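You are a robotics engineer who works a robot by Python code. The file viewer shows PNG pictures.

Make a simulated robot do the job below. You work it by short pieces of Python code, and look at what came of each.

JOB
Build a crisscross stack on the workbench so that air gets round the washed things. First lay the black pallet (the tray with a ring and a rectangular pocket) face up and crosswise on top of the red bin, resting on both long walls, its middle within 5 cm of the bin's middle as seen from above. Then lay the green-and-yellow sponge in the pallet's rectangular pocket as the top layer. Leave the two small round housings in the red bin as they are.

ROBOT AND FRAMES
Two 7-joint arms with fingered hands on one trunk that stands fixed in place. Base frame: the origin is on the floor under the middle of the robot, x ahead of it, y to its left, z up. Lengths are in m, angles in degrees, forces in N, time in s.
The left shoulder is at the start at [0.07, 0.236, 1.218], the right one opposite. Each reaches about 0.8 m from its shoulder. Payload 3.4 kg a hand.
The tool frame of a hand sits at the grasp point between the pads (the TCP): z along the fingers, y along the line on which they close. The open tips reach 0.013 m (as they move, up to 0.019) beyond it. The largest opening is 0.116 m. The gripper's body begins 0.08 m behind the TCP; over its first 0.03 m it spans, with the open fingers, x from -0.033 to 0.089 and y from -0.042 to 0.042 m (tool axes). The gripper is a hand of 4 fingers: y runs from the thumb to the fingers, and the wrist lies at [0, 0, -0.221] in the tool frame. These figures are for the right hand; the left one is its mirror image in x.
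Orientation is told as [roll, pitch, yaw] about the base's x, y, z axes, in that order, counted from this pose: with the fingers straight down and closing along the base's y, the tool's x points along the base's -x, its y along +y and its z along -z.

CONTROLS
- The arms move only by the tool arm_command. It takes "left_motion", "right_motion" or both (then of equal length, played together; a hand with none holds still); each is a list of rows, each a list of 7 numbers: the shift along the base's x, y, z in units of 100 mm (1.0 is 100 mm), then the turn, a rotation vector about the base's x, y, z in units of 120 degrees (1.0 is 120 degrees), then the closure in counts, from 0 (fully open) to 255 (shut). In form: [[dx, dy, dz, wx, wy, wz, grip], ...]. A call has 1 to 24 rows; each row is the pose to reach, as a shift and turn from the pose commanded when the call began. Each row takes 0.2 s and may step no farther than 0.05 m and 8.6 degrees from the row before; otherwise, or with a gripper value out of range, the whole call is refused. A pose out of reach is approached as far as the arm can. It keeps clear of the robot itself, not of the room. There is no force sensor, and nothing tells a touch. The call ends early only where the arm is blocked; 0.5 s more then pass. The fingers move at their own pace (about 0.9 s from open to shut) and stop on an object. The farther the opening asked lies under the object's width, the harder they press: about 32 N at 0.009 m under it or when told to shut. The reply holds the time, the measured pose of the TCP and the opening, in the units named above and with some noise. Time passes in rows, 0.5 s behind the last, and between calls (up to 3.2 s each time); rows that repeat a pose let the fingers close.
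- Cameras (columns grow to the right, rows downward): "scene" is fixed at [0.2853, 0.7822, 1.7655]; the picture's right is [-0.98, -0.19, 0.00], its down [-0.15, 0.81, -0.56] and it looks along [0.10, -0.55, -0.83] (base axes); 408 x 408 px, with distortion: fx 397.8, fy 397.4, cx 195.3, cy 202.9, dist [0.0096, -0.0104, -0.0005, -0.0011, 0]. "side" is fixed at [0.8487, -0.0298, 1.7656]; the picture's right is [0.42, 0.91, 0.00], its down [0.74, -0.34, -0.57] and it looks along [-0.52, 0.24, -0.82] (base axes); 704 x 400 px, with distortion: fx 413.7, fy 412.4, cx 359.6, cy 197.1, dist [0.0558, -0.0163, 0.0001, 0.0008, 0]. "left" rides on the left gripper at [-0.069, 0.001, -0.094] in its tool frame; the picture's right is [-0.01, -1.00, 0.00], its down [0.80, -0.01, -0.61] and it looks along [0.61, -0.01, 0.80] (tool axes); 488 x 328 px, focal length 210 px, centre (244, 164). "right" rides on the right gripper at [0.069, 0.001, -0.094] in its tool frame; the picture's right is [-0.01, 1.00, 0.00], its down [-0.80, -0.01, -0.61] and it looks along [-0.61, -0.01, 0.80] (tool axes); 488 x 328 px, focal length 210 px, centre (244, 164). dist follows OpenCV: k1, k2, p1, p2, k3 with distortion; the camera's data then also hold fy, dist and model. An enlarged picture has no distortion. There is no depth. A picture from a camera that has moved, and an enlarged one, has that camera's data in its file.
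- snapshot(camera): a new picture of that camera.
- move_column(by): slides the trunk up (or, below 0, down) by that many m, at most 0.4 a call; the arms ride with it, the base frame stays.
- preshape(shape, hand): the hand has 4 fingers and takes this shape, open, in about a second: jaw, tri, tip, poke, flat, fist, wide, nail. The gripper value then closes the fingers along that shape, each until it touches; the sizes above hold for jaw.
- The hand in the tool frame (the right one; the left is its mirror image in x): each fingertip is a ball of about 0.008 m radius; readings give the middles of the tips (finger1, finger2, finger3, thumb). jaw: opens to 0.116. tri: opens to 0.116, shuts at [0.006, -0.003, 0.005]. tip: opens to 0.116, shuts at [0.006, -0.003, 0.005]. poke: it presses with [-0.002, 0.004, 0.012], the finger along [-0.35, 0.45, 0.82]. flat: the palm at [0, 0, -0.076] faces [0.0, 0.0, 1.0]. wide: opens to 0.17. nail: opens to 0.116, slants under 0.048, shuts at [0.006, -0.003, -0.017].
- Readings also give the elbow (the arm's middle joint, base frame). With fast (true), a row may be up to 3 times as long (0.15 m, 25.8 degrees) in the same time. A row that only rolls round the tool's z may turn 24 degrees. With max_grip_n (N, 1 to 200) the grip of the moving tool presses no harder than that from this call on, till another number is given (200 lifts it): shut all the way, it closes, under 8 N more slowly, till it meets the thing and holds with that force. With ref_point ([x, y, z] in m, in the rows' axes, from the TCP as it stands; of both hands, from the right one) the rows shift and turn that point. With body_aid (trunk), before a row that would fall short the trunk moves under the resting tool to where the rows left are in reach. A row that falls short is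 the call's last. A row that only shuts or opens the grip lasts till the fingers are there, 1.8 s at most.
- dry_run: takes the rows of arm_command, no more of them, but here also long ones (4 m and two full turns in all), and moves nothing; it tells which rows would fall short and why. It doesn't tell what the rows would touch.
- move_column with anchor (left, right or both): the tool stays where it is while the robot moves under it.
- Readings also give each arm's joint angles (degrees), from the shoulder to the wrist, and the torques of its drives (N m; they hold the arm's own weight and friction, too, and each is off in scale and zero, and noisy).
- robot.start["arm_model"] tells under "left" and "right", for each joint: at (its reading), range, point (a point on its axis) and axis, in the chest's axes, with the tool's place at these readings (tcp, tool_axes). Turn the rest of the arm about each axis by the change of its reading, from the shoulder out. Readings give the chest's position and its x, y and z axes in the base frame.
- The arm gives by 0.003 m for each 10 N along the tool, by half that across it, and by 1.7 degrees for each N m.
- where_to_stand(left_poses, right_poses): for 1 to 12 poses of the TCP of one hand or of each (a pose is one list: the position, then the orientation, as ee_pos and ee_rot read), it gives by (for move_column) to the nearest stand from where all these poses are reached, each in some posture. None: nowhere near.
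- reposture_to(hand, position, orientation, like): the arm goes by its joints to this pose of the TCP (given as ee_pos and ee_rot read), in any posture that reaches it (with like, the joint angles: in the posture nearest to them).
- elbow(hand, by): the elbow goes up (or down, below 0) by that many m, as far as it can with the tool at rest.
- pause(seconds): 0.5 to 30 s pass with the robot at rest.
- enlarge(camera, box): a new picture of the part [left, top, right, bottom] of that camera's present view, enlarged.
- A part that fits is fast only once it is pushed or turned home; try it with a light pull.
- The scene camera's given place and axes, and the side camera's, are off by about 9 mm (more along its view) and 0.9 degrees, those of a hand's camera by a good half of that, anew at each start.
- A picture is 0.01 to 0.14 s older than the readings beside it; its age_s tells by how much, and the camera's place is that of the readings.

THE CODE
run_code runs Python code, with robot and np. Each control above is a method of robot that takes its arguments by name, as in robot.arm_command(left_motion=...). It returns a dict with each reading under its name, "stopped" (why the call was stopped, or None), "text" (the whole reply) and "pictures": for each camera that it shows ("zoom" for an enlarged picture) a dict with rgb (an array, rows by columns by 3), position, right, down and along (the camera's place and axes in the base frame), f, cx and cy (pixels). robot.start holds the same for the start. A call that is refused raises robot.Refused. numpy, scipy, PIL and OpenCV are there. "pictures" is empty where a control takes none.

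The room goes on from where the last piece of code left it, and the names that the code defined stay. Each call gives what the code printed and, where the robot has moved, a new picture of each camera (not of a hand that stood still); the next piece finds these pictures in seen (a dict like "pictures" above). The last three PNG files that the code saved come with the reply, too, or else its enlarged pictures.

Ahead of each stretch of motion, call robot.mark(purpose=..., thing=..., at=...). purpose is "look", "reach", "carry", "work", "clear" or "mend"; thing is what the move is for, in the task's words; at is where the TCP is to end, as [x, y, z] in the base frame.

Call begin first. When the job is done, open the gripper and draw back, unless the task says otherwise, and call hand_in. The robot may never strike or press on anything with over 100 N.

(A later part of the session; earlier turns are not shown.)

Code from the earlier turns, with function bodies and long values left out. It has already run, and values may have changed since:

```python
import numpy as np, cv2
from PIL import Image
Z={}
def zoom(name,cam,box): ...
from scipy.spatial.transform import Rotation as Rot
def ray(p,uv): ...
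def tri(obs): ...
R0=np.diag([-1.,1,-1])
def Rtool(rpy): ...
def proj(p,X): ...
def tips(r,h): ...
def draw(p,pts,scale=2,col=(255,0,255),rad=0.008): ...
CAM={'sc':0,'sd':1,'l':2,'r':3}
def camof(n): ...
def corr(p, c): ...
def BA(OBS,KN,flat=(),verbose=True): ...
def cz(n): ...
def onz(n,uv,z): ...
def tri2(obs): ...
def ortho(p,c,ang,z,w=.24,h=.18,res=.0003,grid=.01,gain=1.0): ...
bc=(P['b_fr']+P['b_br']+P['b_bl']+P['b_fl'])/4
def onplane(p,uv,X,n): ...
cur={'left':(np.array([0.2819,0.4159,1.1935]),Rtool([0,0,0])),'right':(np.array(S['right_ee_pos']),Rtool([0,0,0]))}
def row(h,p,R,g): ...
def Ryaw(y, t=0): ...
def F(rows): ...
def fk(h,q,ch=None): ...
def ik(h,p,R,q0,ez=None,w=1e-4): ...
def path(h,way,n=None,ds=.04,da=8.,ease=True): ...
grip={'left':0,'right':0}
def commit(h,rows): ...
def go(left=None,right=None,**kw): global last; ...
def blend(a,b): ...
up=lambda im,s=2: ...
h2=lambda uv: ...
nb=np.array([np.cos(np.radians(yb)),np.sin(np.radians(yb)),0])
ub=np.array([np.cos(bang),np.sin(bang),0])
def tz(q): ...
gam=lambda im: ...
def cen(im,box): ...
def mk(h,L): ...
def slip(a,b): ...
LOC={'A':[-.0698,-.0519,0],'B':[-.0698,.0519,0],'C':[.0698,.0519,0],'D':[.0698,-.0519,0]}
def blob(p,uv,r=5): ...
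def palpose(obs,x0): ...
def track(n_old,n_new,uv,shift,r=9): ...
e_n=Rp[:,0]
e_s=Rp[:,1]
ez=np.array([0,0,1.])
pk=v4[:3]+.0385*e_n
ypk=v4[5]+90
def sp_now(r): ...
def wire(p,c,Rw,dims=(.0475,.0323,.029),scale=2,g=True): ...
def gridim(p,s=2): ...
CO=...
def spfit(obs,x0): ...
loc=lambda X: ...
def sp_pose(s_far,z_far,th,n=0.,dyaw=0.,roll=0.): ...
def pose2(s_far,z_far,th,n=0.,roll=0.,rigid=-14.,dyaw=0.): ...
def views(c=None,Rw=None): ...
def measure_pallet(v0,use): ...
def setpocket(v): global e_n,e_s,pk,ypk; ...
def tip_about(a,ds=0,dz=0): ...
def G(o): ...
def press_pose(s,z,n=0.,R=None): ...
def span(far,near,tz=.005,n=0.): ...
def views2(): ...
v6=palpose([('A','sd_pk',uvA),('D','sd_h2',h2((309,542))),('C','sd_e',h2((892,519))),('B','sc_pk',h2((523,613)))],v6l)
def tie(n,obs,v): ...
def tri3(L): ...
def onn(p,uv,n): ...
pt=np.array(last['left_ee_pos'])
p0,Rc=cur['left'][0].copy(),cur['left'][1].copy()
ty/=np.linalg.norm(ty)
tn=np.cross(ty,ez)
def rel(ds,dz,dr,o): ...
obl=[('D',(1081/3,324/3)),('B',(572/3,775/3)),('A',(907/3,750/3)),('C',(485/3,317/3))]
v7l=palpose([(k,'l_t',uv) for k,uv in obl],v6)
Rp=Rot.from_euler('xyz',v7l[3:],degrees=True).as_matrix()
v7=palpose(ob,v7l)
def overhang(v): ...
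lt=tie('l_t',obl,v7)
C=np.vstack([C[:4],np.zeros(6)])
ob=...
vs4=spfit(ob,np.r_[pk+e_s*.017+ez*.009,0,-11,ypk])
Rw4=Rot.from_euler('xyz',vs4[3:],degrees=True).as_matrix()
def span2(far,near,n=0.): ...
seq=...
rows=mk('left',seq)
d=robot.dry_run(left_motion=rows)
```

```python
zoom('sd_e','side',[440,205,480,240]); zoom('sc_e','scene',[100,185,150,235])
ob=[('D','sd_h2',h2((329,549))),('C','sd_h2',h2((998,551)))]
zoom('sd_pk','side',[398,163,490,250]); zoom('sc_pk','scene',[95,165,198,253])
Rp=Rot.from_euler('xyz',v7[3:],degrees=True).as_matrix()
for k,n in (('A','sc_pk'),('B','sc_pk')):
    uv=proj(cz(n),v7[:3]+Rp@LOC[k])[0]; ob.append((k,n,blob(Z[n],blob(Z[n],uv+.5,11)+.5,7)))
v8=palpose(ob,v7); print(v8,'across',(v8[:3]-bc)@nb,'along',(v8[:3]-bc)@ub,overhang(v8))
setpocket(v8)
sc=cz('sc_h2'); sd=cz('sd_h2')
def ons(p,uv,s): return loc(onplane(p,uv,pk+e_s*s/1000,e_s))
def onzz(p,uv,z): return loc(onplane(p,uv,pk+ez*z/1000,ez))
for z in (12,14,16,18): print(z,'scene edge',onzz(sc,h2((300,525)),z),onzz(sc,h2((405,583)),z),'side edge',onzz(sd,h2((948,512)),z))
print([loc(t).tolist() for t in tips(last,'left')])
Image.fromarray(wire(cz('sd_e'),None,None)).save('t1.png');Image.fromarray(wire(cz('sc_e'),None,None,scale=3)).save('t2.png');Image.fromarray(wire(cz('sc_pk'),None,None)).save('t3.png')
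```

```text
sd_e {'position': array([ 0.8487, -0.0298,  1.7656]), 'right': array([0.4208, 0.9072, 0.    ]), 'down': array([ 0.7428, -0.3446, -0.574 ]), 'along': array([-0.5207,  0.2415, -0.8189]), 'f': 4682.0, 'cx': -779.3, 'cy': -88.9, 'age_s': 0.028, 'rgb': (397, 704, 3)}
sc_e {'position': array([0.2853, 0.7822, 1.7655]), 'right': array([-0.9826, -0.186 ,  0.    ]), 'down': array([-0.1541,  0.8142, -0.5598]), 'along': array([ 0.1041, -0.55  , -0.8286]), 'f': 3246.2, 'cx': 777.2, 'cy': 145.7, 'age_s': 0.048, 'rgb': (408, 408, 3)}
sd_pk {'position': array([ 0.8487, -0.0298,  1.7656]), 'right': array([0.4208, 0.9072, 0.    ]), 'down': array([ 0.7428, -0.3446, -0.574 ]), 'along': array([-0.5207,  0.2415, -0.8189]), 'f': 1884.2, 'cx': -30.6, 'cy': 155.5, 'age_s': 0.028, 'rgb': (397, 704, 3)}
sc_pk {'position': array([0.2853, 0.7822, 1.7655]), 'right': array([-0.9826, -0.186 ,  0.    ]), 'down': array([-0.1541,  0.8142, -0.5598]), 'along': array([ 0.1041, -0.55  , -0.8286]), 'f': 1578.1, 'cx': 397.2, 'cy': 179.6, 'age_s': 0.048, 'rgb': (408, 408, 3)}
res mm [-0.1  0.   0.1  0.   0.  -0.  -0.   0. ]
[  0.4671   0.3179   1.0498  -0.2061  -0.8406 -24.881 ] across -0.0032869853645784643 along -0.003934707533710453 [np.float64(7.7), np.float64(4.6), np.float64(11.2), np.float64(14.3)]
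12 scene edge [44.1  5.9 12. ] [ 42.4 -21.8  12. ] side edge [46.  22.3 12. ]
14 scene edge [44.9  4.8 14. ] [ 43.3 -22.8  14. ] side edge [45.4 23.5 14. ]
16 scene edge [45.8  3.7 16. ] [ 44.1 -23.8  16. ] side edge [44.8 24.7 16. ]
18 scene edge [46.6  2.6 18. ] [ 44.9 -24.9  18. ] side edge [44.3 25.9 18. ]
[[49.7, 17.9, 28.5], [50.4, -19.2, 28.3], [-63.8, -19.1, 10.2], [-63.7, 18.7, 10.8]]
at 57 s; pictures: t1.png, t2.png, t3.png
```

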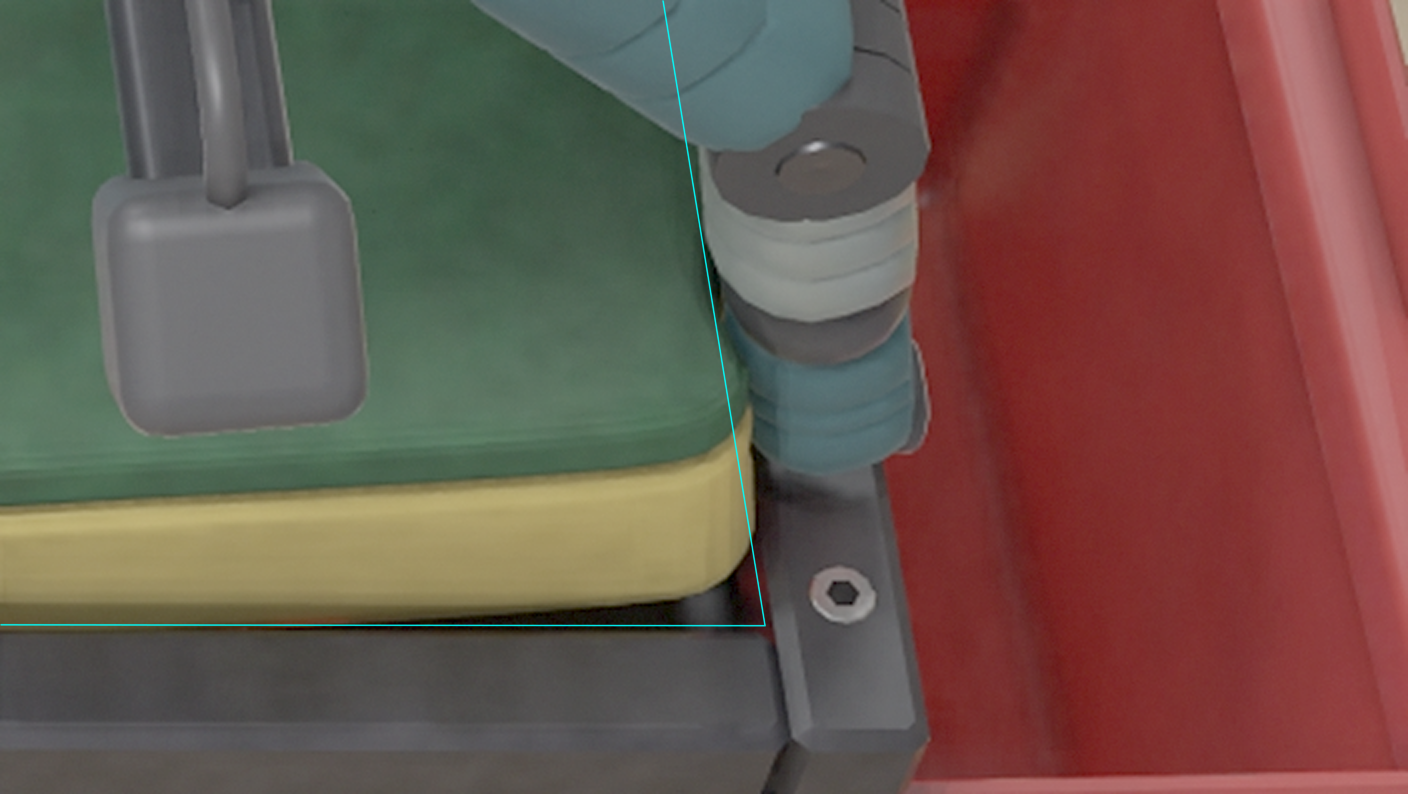

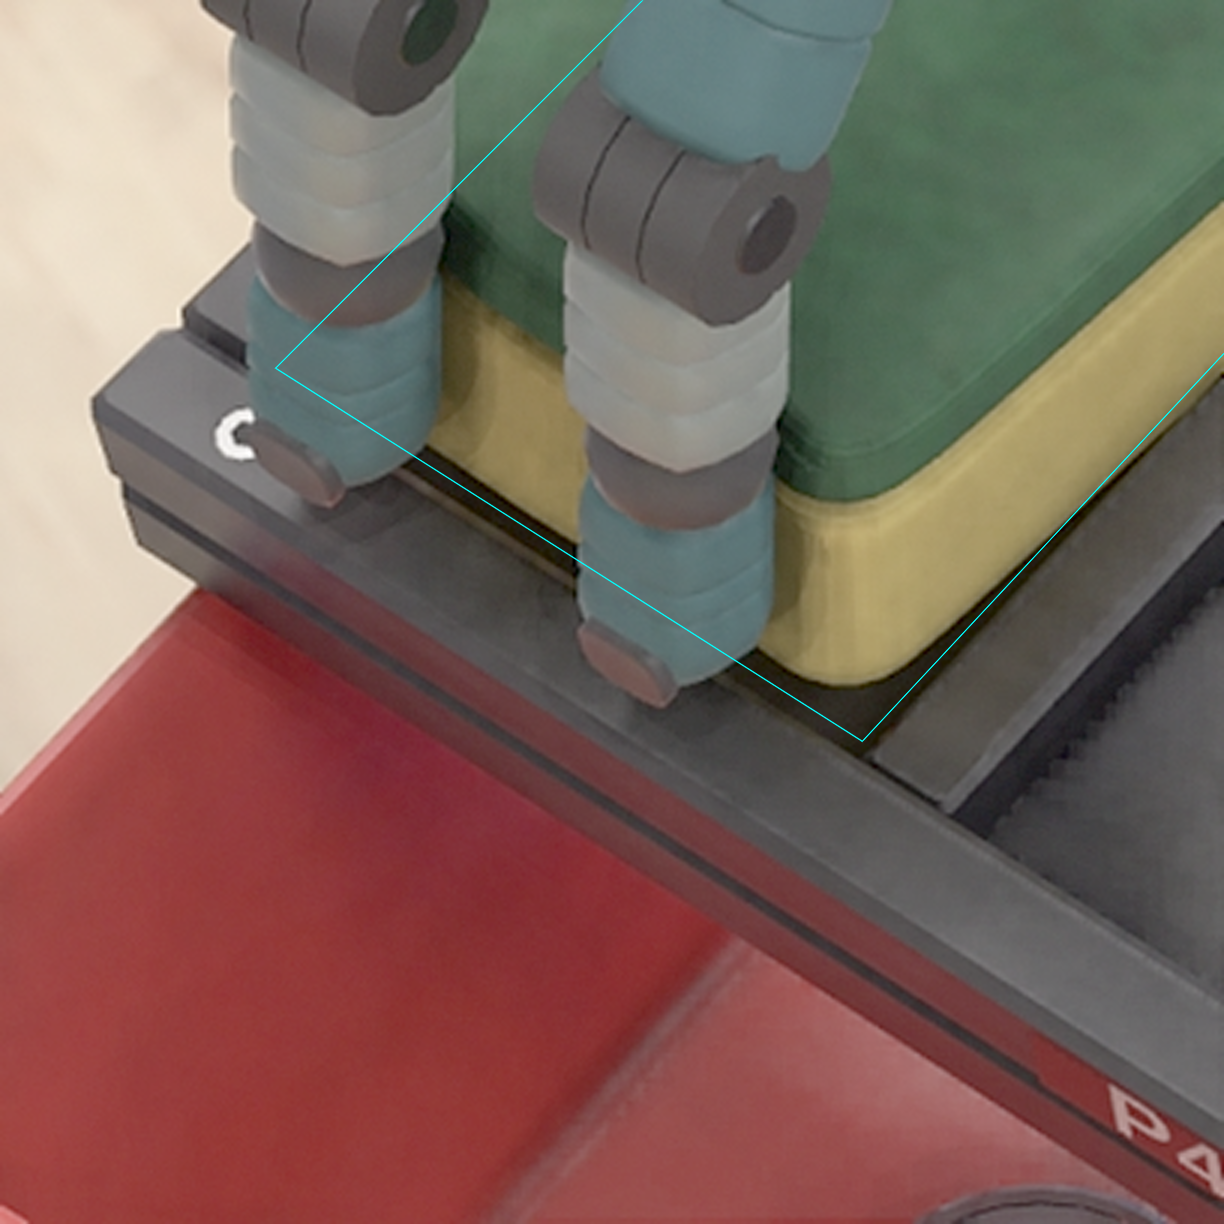

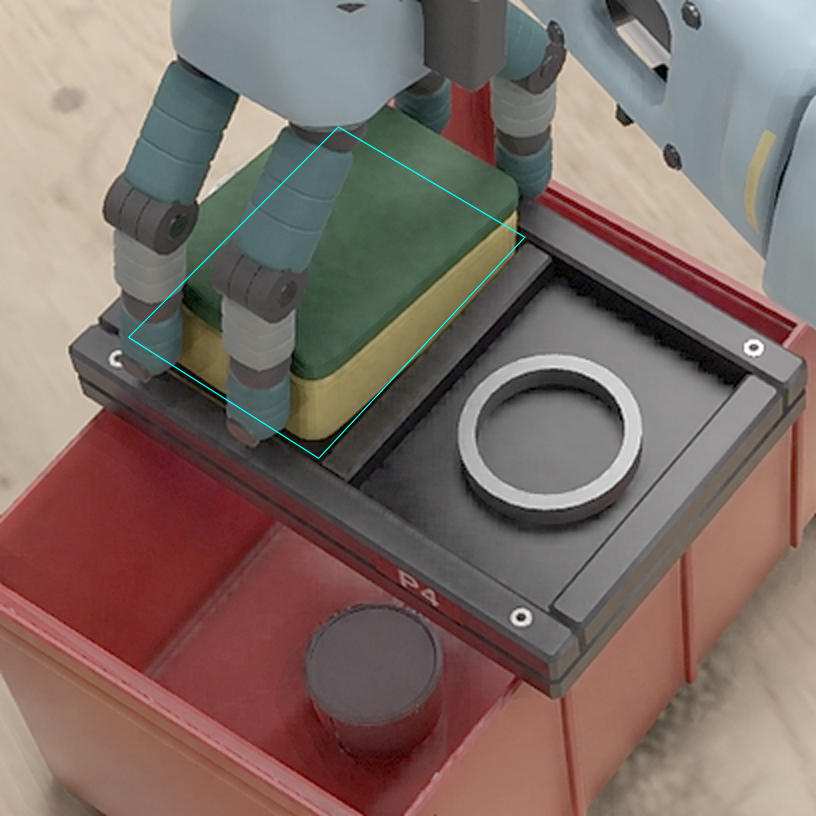

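```python
seq=[span2((47.2,28.8),(-63.6,10)),span2((47.2,27),(-63.6,10)),span2((47.3,24.8),(-63.7,10)),span2((47.4,22.8),(-63.8,10))]
rows=mk('left',[(p,R,111) for p,R,g in seq]); print([g for p,R,g in seq],np.round(rows,3))
robot.mark(purpose='work',thing='green-and-yellow sponge',at=[float(x) for x in seq[-1][0]])
go(left=rows,max_grip_n=3.6); print([loc(t).tolist() for t in tips(last,'left')])
def views3():
    zoom('sd_h2','side',[398,188,488,250]); zoom('sc_e','scene',[98,170,168,240]); Z['l_t']=robot.snapshot(camera='left')['pictures']['left']
    Image.fromarray(up(gam(Z['l_t']['rgb']))).save('t1.png');Image.fromarray(up(gam(Z['sd_h2']['rgb']))).save('t2.png');Image.fromarray(up(gam(Z['sc_e']['rgb']))).save('t3.png')
views3()
```

```text
[110, 111, 111, 111] [[ -0.004  -0.019  -0.002   0.001  -0.     -0.001 111.   ]
 [ -0.003  -0.018  -0.011  -0.006   0.003  -0.001 111.   ]
 [ -0.003  -0.017  -0.022  -0.015   0.007  -0.001 111.   ]
 [ -0.003  -0.016  -0.032  -0.022   0.01   -0.001 111.   ]]
clock: 58.1
left_ee_pos: [0.4986, 0.2953, 1.0576]
left_ee_rot: [6.3, 0.0, -24.8]
left_opening: 0.1012
left_shape: wide
left_fingertips: [[-0.0184, 0.0566, 0.0059], [0.0193, 0.0555, 0.0061], [0.0188, -0.0553, 0.0056], [-0.0188, -0.0566, 0.0043]]
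left_joint angles: [114.0, 55.6, -109.1, 98.3, -82.9, 90.7, -74.5]
left_joint torques: [14.44, -1.11, 6.98, -0.56, 0.02, -0.02, -0.04]
left_elbow: [0.2328, 0.4472, 1.2754]
right_ee_pos: [0.4274, -0.1631, 1.2299]
right_ee_rot: [-0.1, 0.2, -0.1]
right_opening: 0.1161
right_shape: jaw
right_fingertips: [[0.0192, 0.0657, 0.0052], [-0.0186, 0.0665, 0.0052], [-0.0188, -0.066, 0.0052], [0.0185, -0.0662, 0.0049]]
right_joint angles: [124.4, 40.7, -90.4, 94.7, 118.7, -109.1, -31.1]
right_joint torques: [9.33, -1.59, 5.74, -2.07, -0.05, -0.06, -0.06]
right_elbow: [0.2556, -0.3917, 1.3399]
left joints allow a turn about the tool's z of: [90.0, -250.0]
trunk travel left (down, up): [-0.72, 0.22]
chest position: [0.0028, 0.0002, 1.2133]
chest axes: [[1.0, 0.0, -0.0025], [0.0, 1.0, -0.0004], [0.0025, 0.0004, 1.0]]
stopped None aim [0.5    0.2952 1.0551] [  6.5663   0.     -24.881 ]
[[49.7, 17.9, 22.5], [48.5, -19.8, 22.2], [-61.6, -19.1, 10.6], [-63.0, 18.5, 11.7]]
sd_h2 {'position': array([ 0.8487, -0.0298,  1.7656]), 'right': array([0.4208, 0.9072, 0.    ]), 'down': array([ 0.7428, -0.3446, -0.574 ]), 'along': array([-0.5207,  0.2415, -0.8189]), 'f': 2642.9, 'cx': -178.3, 'cy': 58.4, 'age_s': 0.03, 'rgb': (397, 704, 3)}
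sc_e {'position': array([0.2853, 0.7822, 1.7655]), 'right': array([-0.9826, -0.186 ,  0.    ]), 'down': array([-0.1541,  0.8142, -0.5598]), 'along': array([ 0.1041, -0.55  , -0.8286]), 'f': 2317.0, 'cx': 566.2, 'cy': 191.5, 'age_s': 0.017, 'rgb': (408, 408, 3)}
at 58 s; pictures: scene, side, t1.png, t2.png, t3.png
```

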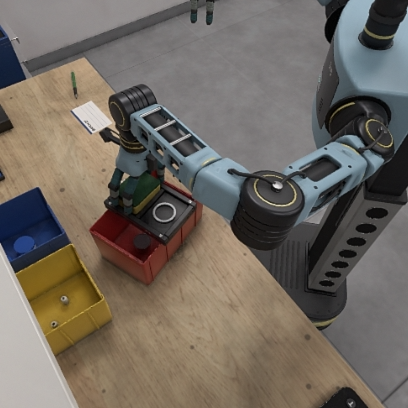

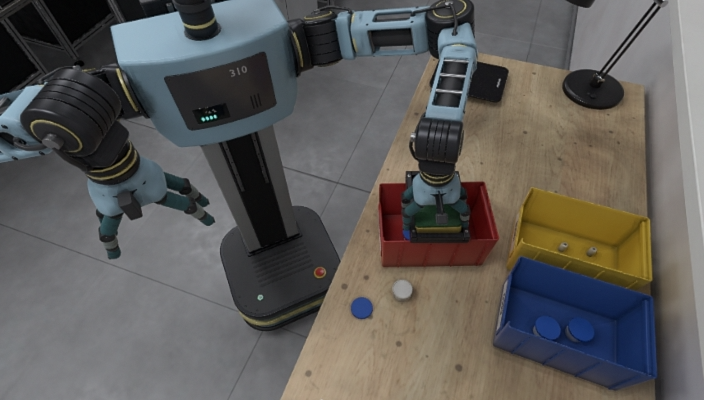

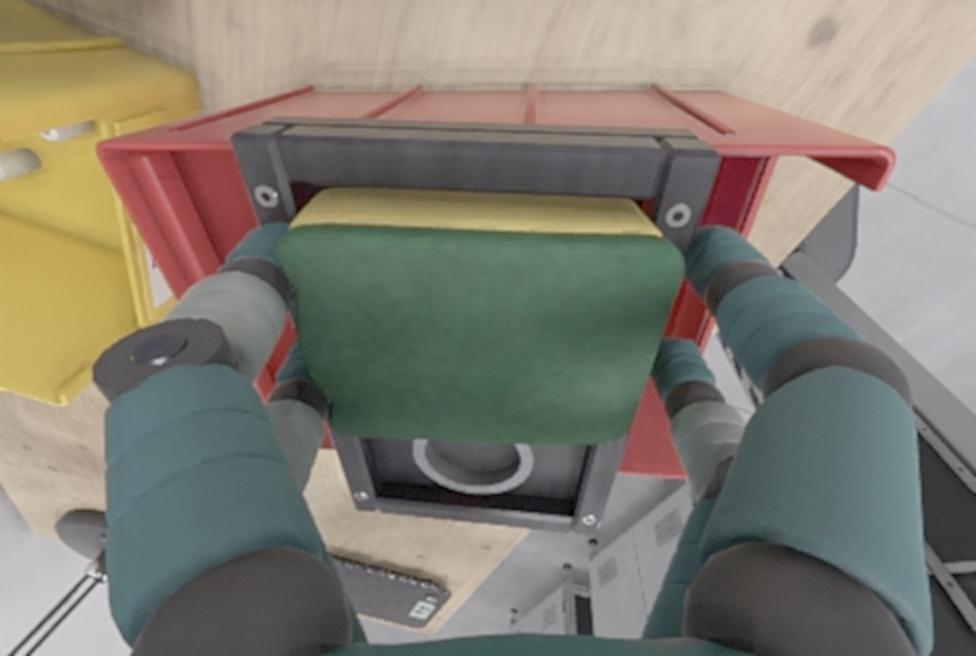

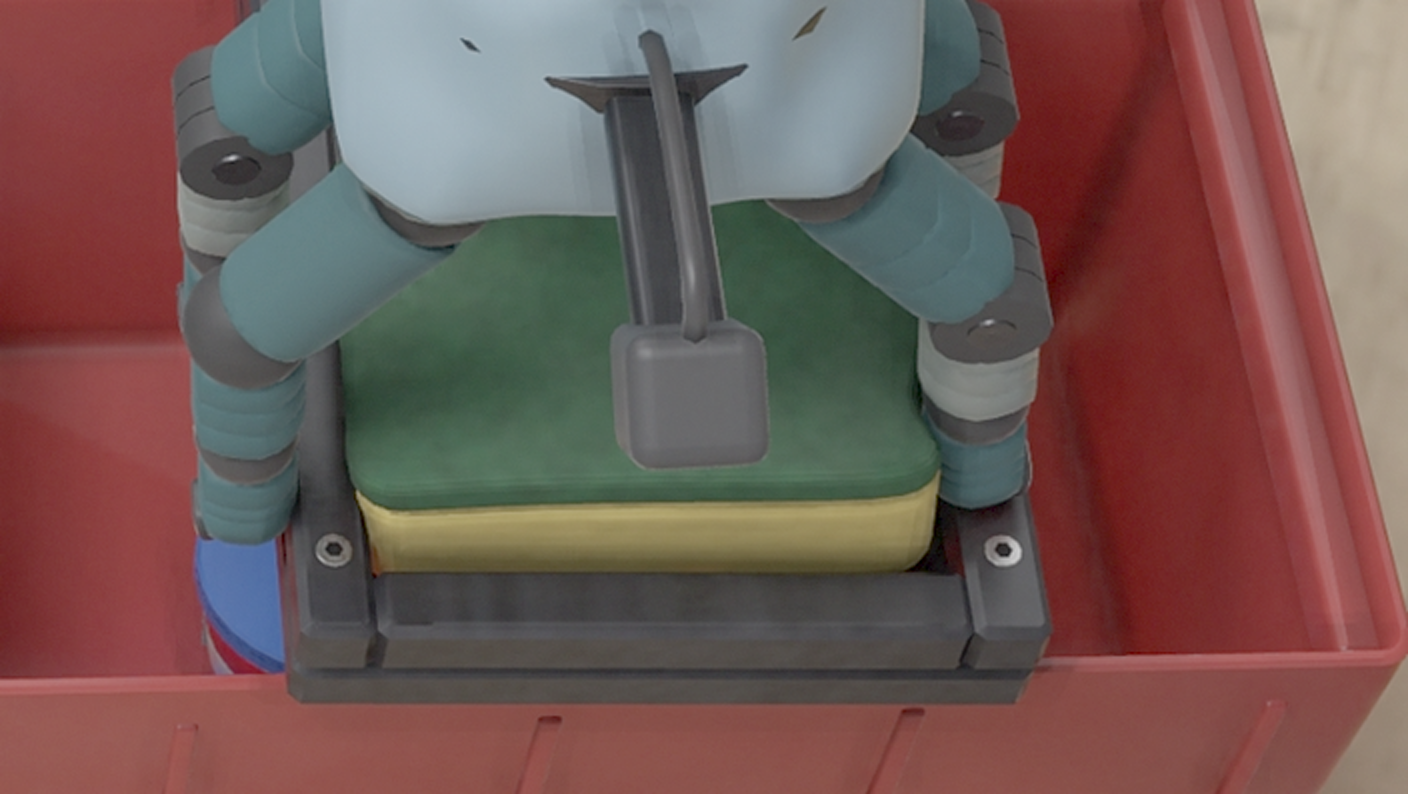

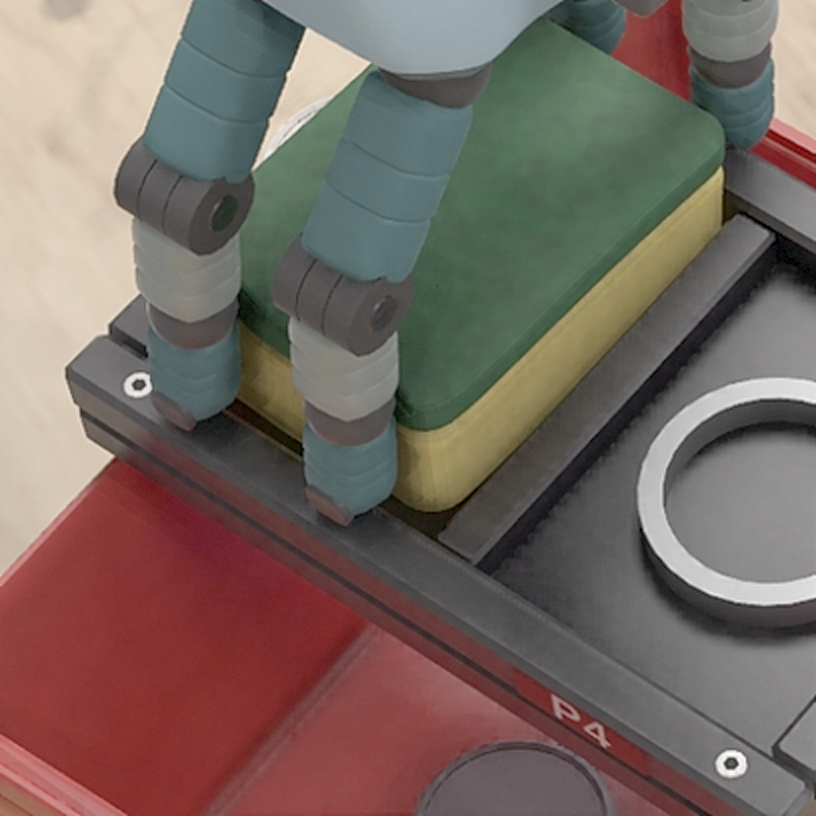

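```python
p0,Rc=cur['left'][0].copy(),cur['left'][1].copy()
pu,Ru,gu=span2((58,56),(-58,52))
robot.mark(purpose='clear',thing='green-and-yellow sponge',at=[float(x) for x in pu])
rows=mk('left',[(p0+[0,0,.0005],Rc,G(.102)),(p0+[0,0,.001],Rc,G(.110)),(p0+[0,0,.004],Rc,G(.117)),(p0+[0,0,.016]+e_s*.001,Rc,G(.117)),((p0+pu)/2+[0,0,.014],Ru,G(.117)),(pu,Ru,G(.110))])
go(left=rows); print([loc(t).tolist() for t in tips(last,'left')])
views3()
```

```text
clock: 60.2
left_ee_pos: [0.5021, 0.3027, 1.0939]
left_ee_rot: [1.7, 0.0, -24.8]
left_opening: 0.1156
left_shape: wide
left_fingertips: [[-0.0191, 0.0587, 0.0068], [0.0189, 0.0586, 0.0072], [0.0195, -0.0591, 0.0067], [-0.0186, -0.0606, 0.0059]]
left_joint angles: [115.7, 55.7, -105.8, 92.2, -77.4, 95.3, -79.8]
left_joint torques: [16.73, -1.82, 7.02, -0.56, -0.03, 0.03, 0.03]
left_elbow: [0.2331, 0.4471, 1.2833]
right_ee_pos: [0.4276, -0.1631, 1.2299]
right_ee_rot: [-0.1, 0.2, -0.1]
right_opening: 0.1161
right_shape: jaw
right_fingertips: [[0.0192, 0.0657, 0.0052], [-0.0186, 0.0665, 0.0052], [-0.0188, -0.066, 0.0052], [0.0185, -0.0662, 0.0049]]
right_joint angles: [124.4, 40.7, -90.4, 94.7, 118.7, -109.1, -31.1]
right_joint torques: [9.38, -1.97, 5.69, -1.98, -0.06, -0.06, -0.04]
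right_elbow: [0.2556, -0.3917, 1.3399]
left joints allow a turn about the tool's z of: [90.0, -250.0]
trunk travel left (down, up): [-0.72, 0.22]
chest position: [0.0031, 0.0002, 1.2133]
chest axes: [[1.0, 0.0, -0.0028], [0.0, 1.0, -0.0004], [0.0028, 0.0004, 1.0]]
stopped None aim [0.5036 0.303  1.0927] [  1.9749   0.     -24.881 ]
[[59.8, 18.7, 53.4], [59.7, -19.3, 53.0], [-58.0, -19.8, 50.0], [-59.4, 18.3, 50.8]]
sd_h2 {'position': array([ 0.8487, -0.0298,  1.7656]), 'right': array([0.4208, 0.9072, 0.    ]), 'down': array([ 0.7428, -0.3446, -0.574 ]), 'along': array([-0.5207,  0.2415, -0.8189]), 'f': 2642.9, 'cx': -178.3, 'cy': 58.4, 'age_s': 0.016, 'rgb': (397, 704, 3)}
sc_e {'position': array([0.2853, 0.7822, 1.7655]), 'right': array([-0.9826, -0.186 ,  0.    ]), 'down': array([-0.1541,  0.8142, -0.5598]), 'along': array([ 0.1041, -0.55  , -0.8286]), 'f': 2317.0, 'cx': 566.2, 'cy': 191.5, 'age_s': 0.036, 'rgb': (408, 408, 3)}
at 60 s; pictures: scene, left, side, t1.png, t2.png, t3.png
```

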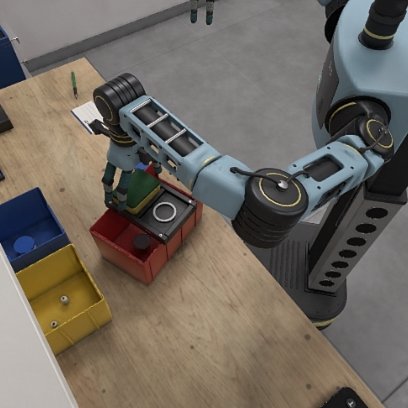

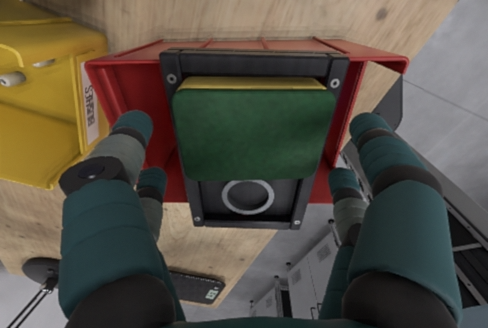

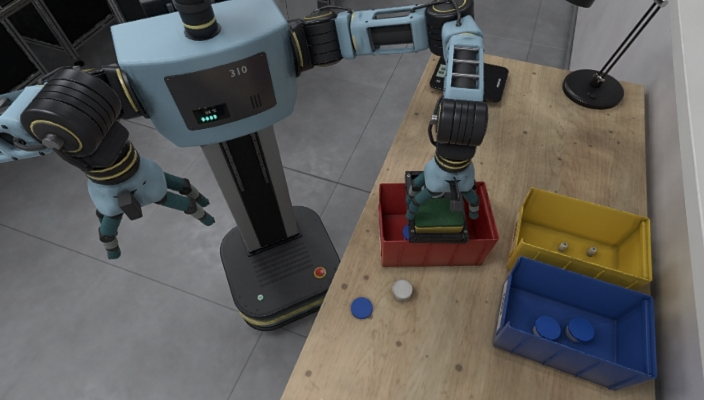

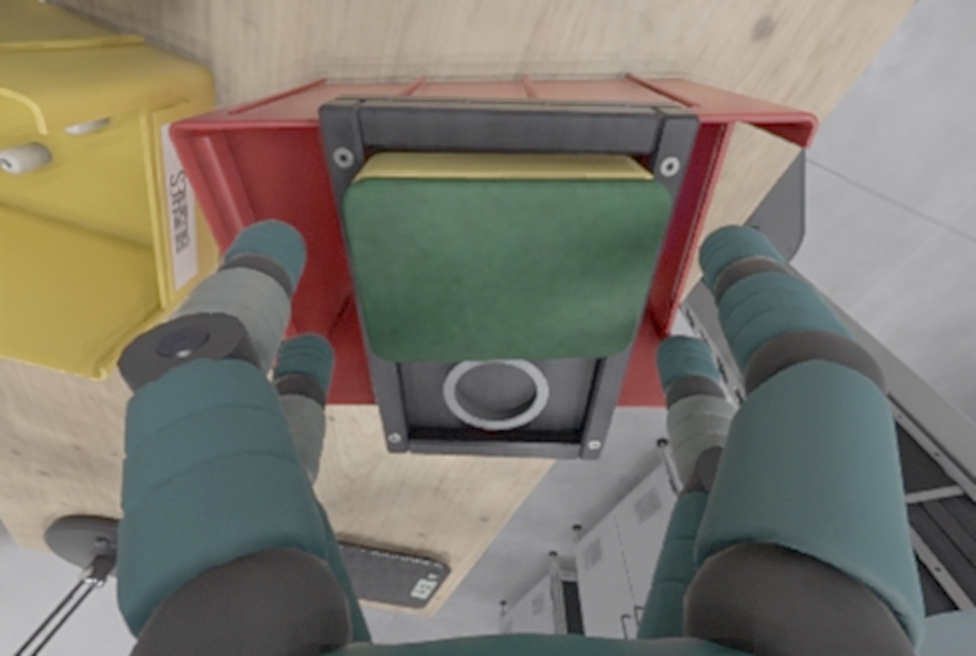

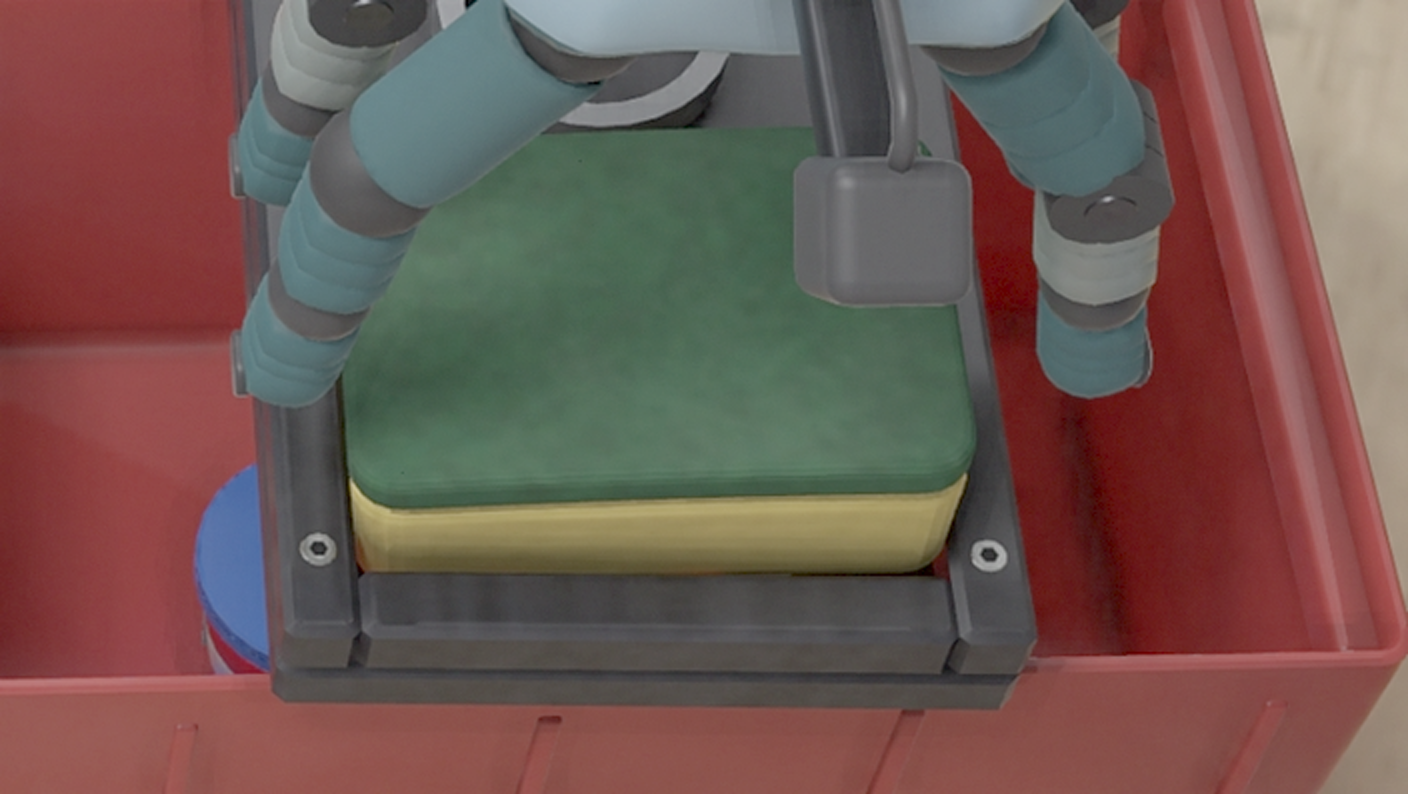

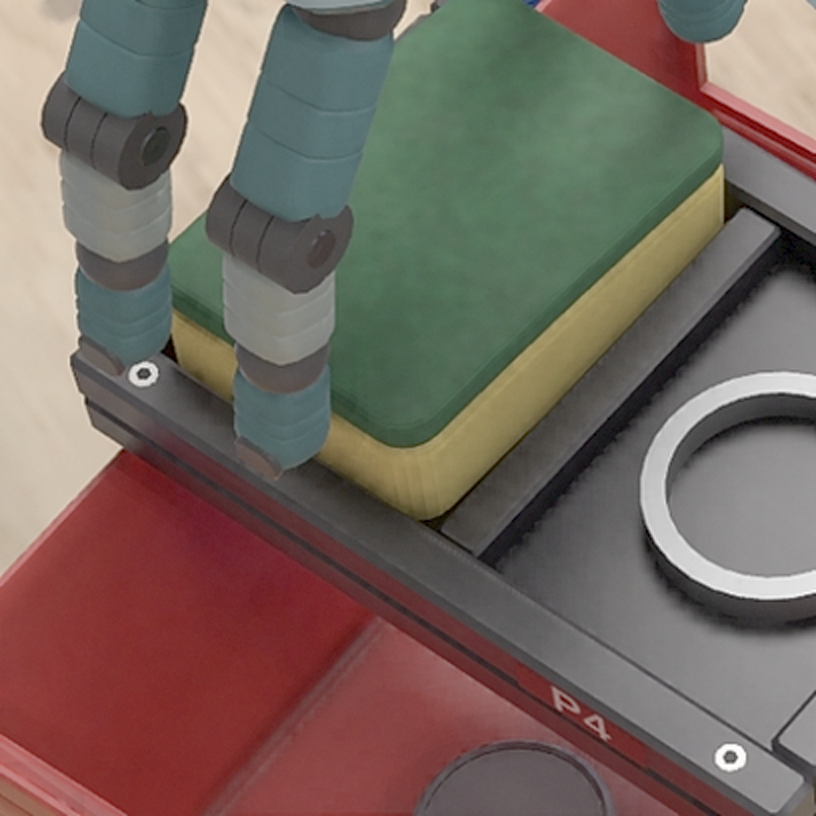

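```python
obl=[('C',(343/2,157/2)),('D',(669/2,166/2)),('B',(394/2,438/2)),('A',(594/2,445/2))]
v9=palpose([('D','sd_h2',h2((317,548))),('C','sd_h2',h2((988,555))),('C','sc_e',h2((143,374))),('B','sc_e',h2((730,757)))],v8); print(v9,'across',(v9[:3]-bc)@nb,'along',(v9[:3]-bc)@ub,overhang(v9))
setpocket(v9)
Z['x_t']=tie('l_t',obl,v9)
ob=[('FRt','x_t',(351,190),2),('NRt','x_t',(664,190),2),('FLt','x_t',(376,356),2),('NLt','x_t',(620,352),2),
    ('NRt','sd_h2',(365,468),2),('FRt','sd_h2',(962,450),2),
    ('FLt','sc_e',(402,425),2),('NLt','sc_e',(718,133),2),('FRt','sc_e',(172,255),2)]
for k in ('FRt','NRt','FLt','NLt'): 
    X,e=tri2([(n,np.array(uv)/s) for kk,n,uv,s in ob if kk==k]); print(k,loc(X),e)
print([loc(t).tolist() for t in tips(last,'left')])
```

```text
res mm [ 0.1  0.   0.   0.   0.1 -0.1 -0.   0. ]
[  0.4666   0.3172   1.05    -0.0851  -0.0316 -25.4507] across -0.003508418731377528 along -0.00477888719388545 [np.float64(8.0), np.float64(3.8), np.float64(10.9), np.float64(15.0)]
FRt [41.5 29.4 41.7] [0.0009, 0.0012, 0.0015]
NRt [-45.8  28.8  32.5] [0.001, 0.001]
FLt [ 43.5 -29.4  40.8] [0.0001, 0.0001]
NLt [-44.9 -30.3  32.9] [0.0001, 0.0001]
[[61.2, 18.3, 53.4], [60.7, -19.7, 53.0], [-56.9, -19.0, 50.0], [-58.0, 19.1, 50.8]]
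at 60 s; pictures: none, as the robot has not moved
```

```python
p0,Rc=cur['left'][0].copy(),cur['left'][1].copy(); g0=grip['left']
def at(s,z): return (p0+e_s*(s-61)/1000+ez*(z-53.2)/1000+e_n*.0007,Rc,g0)
seq=[at(50,54),at(36,53),at(32,48),at(32,42),at(32,38),at(32,35.5)]
robot.mark(purpose='work',thing='green-and-yellow sponge',at=[float(x) for x in seq[-1][0]])
go(left=mk('left',seq)); print([loc(t).tolist() for t in tips(last,'left')])
views3()
```

```text
clock: 61.8
left_ee_pos: [0.4905, 0.2745, 1.0775]
left_ee_rot: [1.9, 0.1, -24.8]
left_opening: 0.1095
left_shape: wide
left_fingertips: [[-0.0189, 0.0627, 0.0049], [0.0188, 0.0633, 0.0038], [0.0189, -0.0635, 0.0049], [-0.019, -0.063, 0.0047]]
left_joint angles: [114.1, 55.2, -105.6, 97.6, -78.0, 93.1, -74.1]
left_joint torques: [14.27, -1.07, 6.52, -0.32, 0.02, -0.12, 0.04]
left_elbow: [0.2368, 0.444, 1.2794]
right_ee_pos: [0.4274, -0.1633, 1.2299]
right_ee_rot: [-0.1, 0.2, -0.1]
right_opening: 0.1161
right_shape: jaw
right_fingertips: [[0.0192, 0.0657, 0.0052], [-0.0186, 0.0665, 0.0052], [-0.0188, -0.066, 0.0052], [0.0185, -0.0662, 0.0049]]
right_joint angles: [124.4, 40.7, -90.4, 94.7, 118.7, -109.1, -31.1]
right_joint torques: [9.28, -1.75, 5.8, -2.03, -0.04, -0.07, -0.03]
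right_elbow: [0.2556, -0.3917, 1.3399]
left joints allow a turn about the tool's z of: [90.0, -250.0]
trunk travel left (down, up): [-0.72, 0.22]
chest position: [0.0028, -0.0, 1.2133]
chest axes: [[1.0, 0.0, -0.0026], [0.0, 1.0, -0.0003], [0.0026, 0.0003, 1.0]]
stopped None aim [0.4918 0.2765 1.075 ] [  1.9749   0.     -24.881 ]
[[34.7, 19.7, 39.2], [34.9, -18.0, 40.4], [-91.8, -16.7, 35.1], [-90.9, 21.2, 35.3]]
sd_h2 {'position': array([ 0.8487, -0.0298,  1.7656]), 'right': array([0.4208, 0.9072, 0.    ]), 'down': array([ 0.7428, -0.3446, -0.574 ]), 'along': array([-0.5207,  0.2415, -0.8189]), 'f': 2642.9, 'cx': -178.3, 'cy': 58.4, 'age_s': 0.019, 'rgb': (397, 704, 3)}
sc_e {'position': array([0.2853, 0.7822, 1.7655]), 'right': array([-0.9826, -0.186 ,  0.    ]), 'down': array([-0.1541,  0.8142, -0.5598]), 'along': array([ 0.1041, -0.55  , -0.8286]), 'f': 2317.0, 'cx': 566.2, 'cy': 191.5, 'age_s': 0.039, 'rgb': (408, 408, 3)}
at 62 s; pictures: scene, left, side, t1.png, t2.png, t3.png
```

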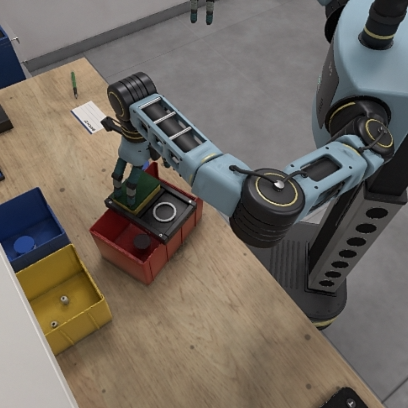

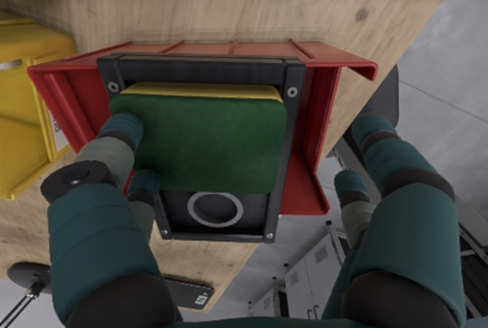

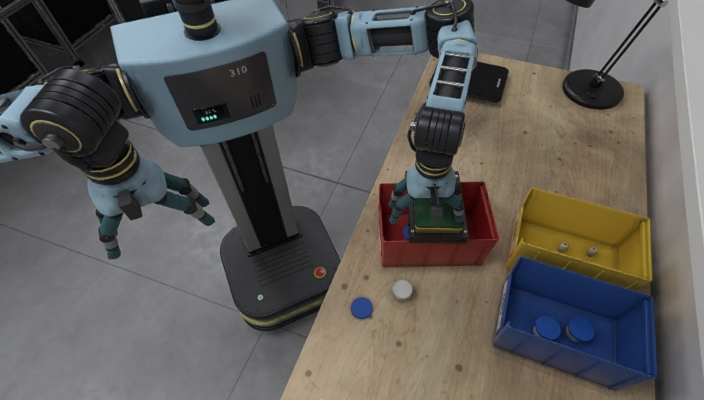

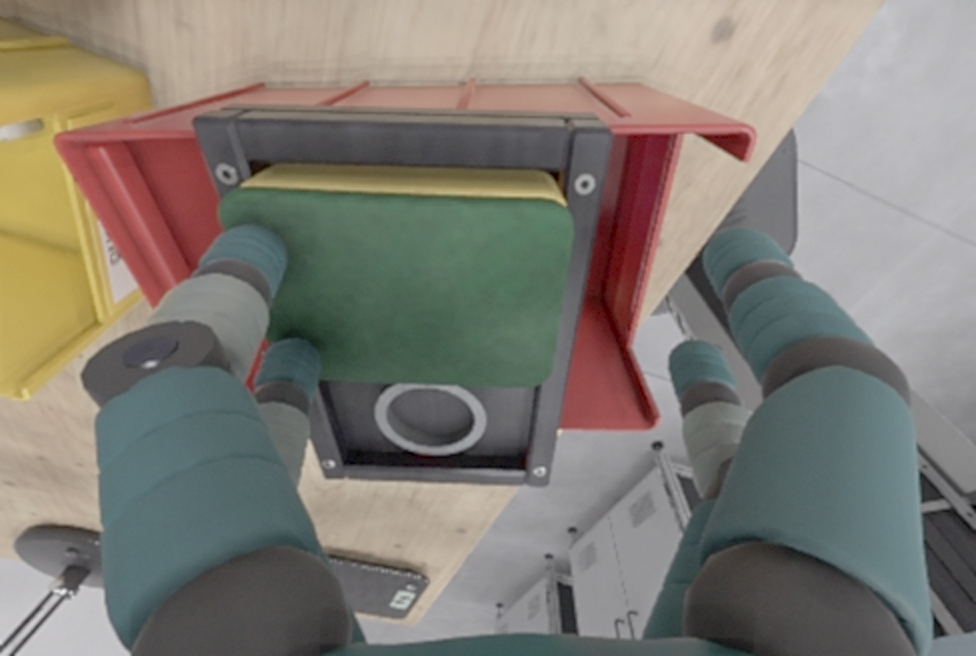

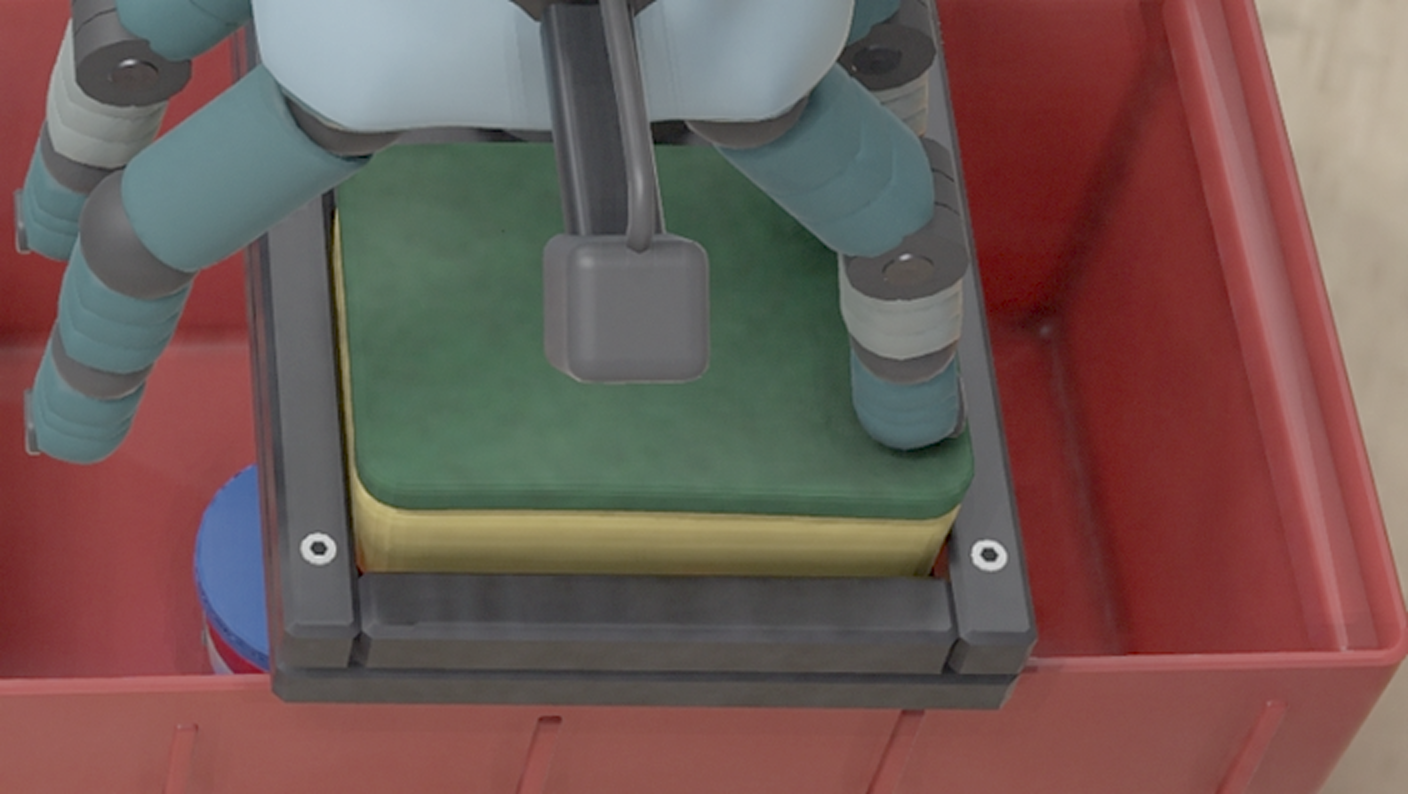

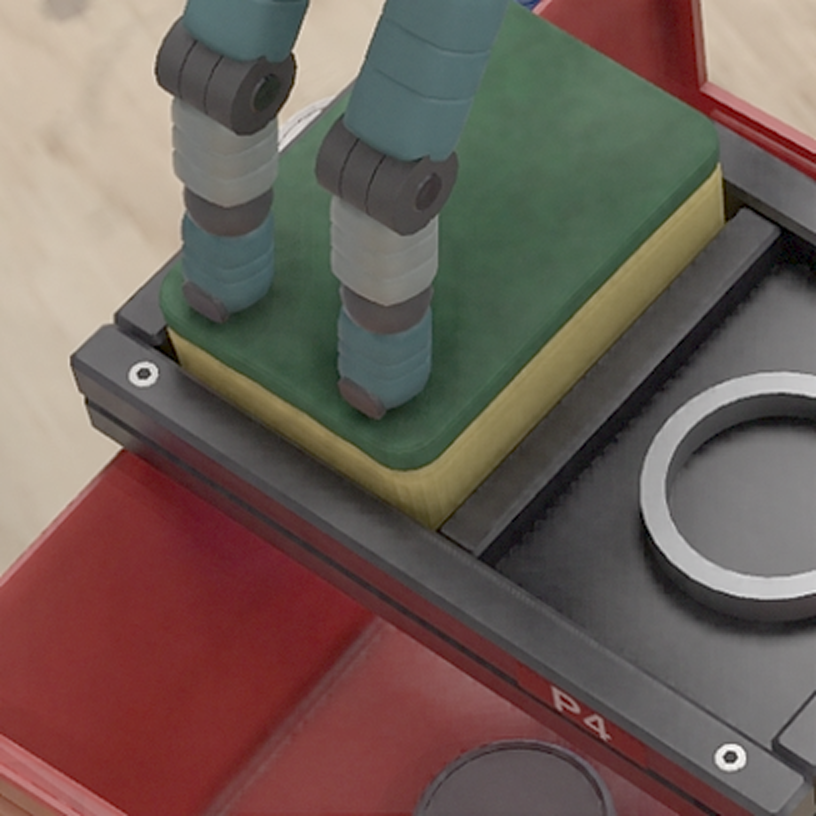

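```python
p0,Rc=cur['left'][0].copy(),cur['left'][1].copy()
go(left=mk('left',[(p0-[0,0,.003],Rc,g0)]))
end=[.33,.34,1.20]
robot.mark(purpose='clear',thing='green-and-yellow sponge',at=end)
rows=mk('left',[(p0+[0,0,.004],Rc,g0),(p0+[0,0,.018],Rc,g0)])
sv=(cur['left'],grip['left'])
way=[(p0+[0,0,.03],Rc,g0),(p0+[-.03,.012,.085],Ryaw(-20),40),(end,Ryaw(-8),0)]
rows=rows[:1]+path('left',way,ds=.035)
print(np.round(rows,2))
d=robot.dry_run(left_motion=rows); print(d['text'])
if 'every row is in reach' in d['text']:
    go(left=rows,max_grip_n=200)
    zoom('sd_f','side',[365,160,515,280]); zoom('sc_f','scene',[80,150,215,285]); zoom('sd_f2','side',[398,165,485,250])
```

```text
clock: 62.5
left_ee_pos: [0.4896, 0.2757, 1.0748]
left_ee_rot: [2.2, 0.1, -24.8]
left_opening: 0.1099
left_shape: wide
left_fingertips: [[-0.0194, 0.0649, 0.0041], [0.0184, 0.0634, 0.0049], [0.0189, -0.0635, 0.0049], [-0.019, -0.063, 0.0047]]
left_joint angles: [113.8, 55.3, -105.7, 97.8, -78.4, 92.8, -74.0]
left_joint torques: [13.97, -1.32, 6.2, -0.36, 0.09, -0.04, 0.01]
left_elbow: [0.2353, 0.4449, 1.278]
right_ee_pos: [0.4273, -0.1635, 1.2299]
right_ee_rot: [-0.1, 0.2, -0.1]
right_opening: 0.1161
right_shape: jaw
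right_fingertips: [[0.0192, 0.0657, 0.0052], [-0.0186, 0.0665, 0.0052], [-0.0188, -0.066, 0.0052], [0.0185, -0.0662, 0.0049]]
right_joint angles: [124.4, 40.7, -90.4, 94.6, 118.7, -109.1, -31.1]
right_joint torques: [9.18, -2.2, 5.71, -2.09, -0.04, -0.06, -0.05]
right_elbow: [0.2556, -0.3917, 1.3399]
left joints allow a turn about the tool's z of: [90.0, -250.0]
trunk travel left (down, up): [-0.72, 0.22]
chest position: [0.0026, -0.0002, 1.2133]
chest axes: [[1.0, 0.0, -0.0024], [0.0, 1.0, -0.0001], [0.0024, 0.0001, 1.0]]
stopped None aim [0.4918 0.2765 1.072 ] [  1.9749   0.     -24.881 ]
[[ 0.    0.    0.07  0.    0.    0.   90.  ]
 [ 0.    0.    0.2   0.    0.    0.   90.  ]
 [-0.05  0.02  0.54 -0.    0.    0.01 79.  ]
 [-0.26  0.1   0.84 -0.01  0.01  0.04 44.  ]
 [-0.48  0.19  1.   -0.02  0.01  0.06 28.  ]
 [-0.76  0.3   1.13 -0.02  0.01  0.08 15.  ]
 [-1.09  0.43  1.23 -0.02  0.01  0.11  5.  ]
 [-1.43  0.56  1.27 -0.02  0.01  0.13  1.  ]
 [-1.62  0.64  1.28 -0.02  0.    0.14  0.  ]]
every row is in reach
left fingertips at the last pose, as now bent (base frame): [[0.356, 0.399, 1.197], [0.318, 0.404, 1.196], [0.301, 0.279, 1.196], [0.338, 0.273, 1.196]]
clock: 65.6
left_ee_pos: [0.3285, 0.3374, 1.2019]
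left_ee_rot: [0.0, -0.1, -8.3]
left_opening: 0.1682
left_shape: wide
left_fingertips: [[-0.0191, 0.0937, -0.0127], [0.019, 0.0935, -0.013], [0.0188, -0.0914, -0.0113], [-0.0191, -0.0931, -0.0133]]
left_joint angles: [158.2, 79.1, -121.1, 118.4, -61.3, 115.6, -55.6]
left_joint torques: [7.41, -4.94, 5.92, -0.87, 0.08, -0.05, 0.03]
left_elbow: [0.1123, 0.501, 1.2809]
right_ee_pos: [0.4277, -0.1628, 1.2299]
right_ee_rot: [-0.1, 0.2, -0.1]
right_opening: 0.1161
right_shape: jaw
right_fingertips: [[0.0192, 0.0657, 0.0052], [-0.0186, 0.0665, 0.0052], [-0.0188, -0.066, 0.0052], [0.0185, -0.0662, 0.0049]]
right_joint angles: [124.2, 40.7, -90.5, 94.8, 118.6, -108.9, -31.2]
right_joint torques: [9.13, -2.04, 5.77, -1.86, -0.03, -0.06, -0.02]
right_elbow: [0.2557, -0.3913, 1.3417]
left joints allow a turn about the tool's z of: [110.0, -230.0]
trunk travel left (down, up): [-0.72, 0.22]
chest position: [0.0021, 0.0001, 1.2139]
chest axes: [[1.0, 0.0, -0.0022], [0.0, 1.0, -0.0006], [0.0022, 0.0006, 1.0]]
stopped None aim [0.33 0.34 1.2 ] [ 0.  0. -8.]
sd_f {'position': array([ 0.8487, -0.0298,  1.7656]), 'right': array([0.4208, 0.9072, 0.    ]), 'down': array([ 0.7428, -0.3446, -0.574 ]), 'along': array([-0.5207,  0.2415, -0.8189]), 'f': 1366.4, 'cx': 88.6, 'cy': 122.7, 'age_s': 0.024, 'rgb': (397, 704, 3)}
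sc_f {'position': array([0.2853, 0.7822, 1.7655]), 'right': array([-0.9826, -0.186 ,  0.    ]), 'down': array([-0.1541,  0.8142, -0.5598]), 'along': array([ 0.1041, -0.55  , -0.8286]), 'f': 1200.9, 'cx': 347.9, 'cy': 159.7, 'age_s': 0.044, 'rgb': (408, 408, 3)}
sd_f2 {'position': array([ 0.8487, -0.0298,  1.7656]), 'right': array([0.4208, 0.9072, 0.    ]), 'down': array([ 0.7428, -0.3446, -0.574 ]), 'along': array([-0.5207,  0.2415, -0.8189]), 'f': 1927.6, 'cx': -27.9, 'cy': 149.9, 'age_s': 0.024, 'rgb': (397, 704, 3)}
at 66 s; pictures: scene, left, side, sd_f.png, sc_f.png, sd_f2.png
```

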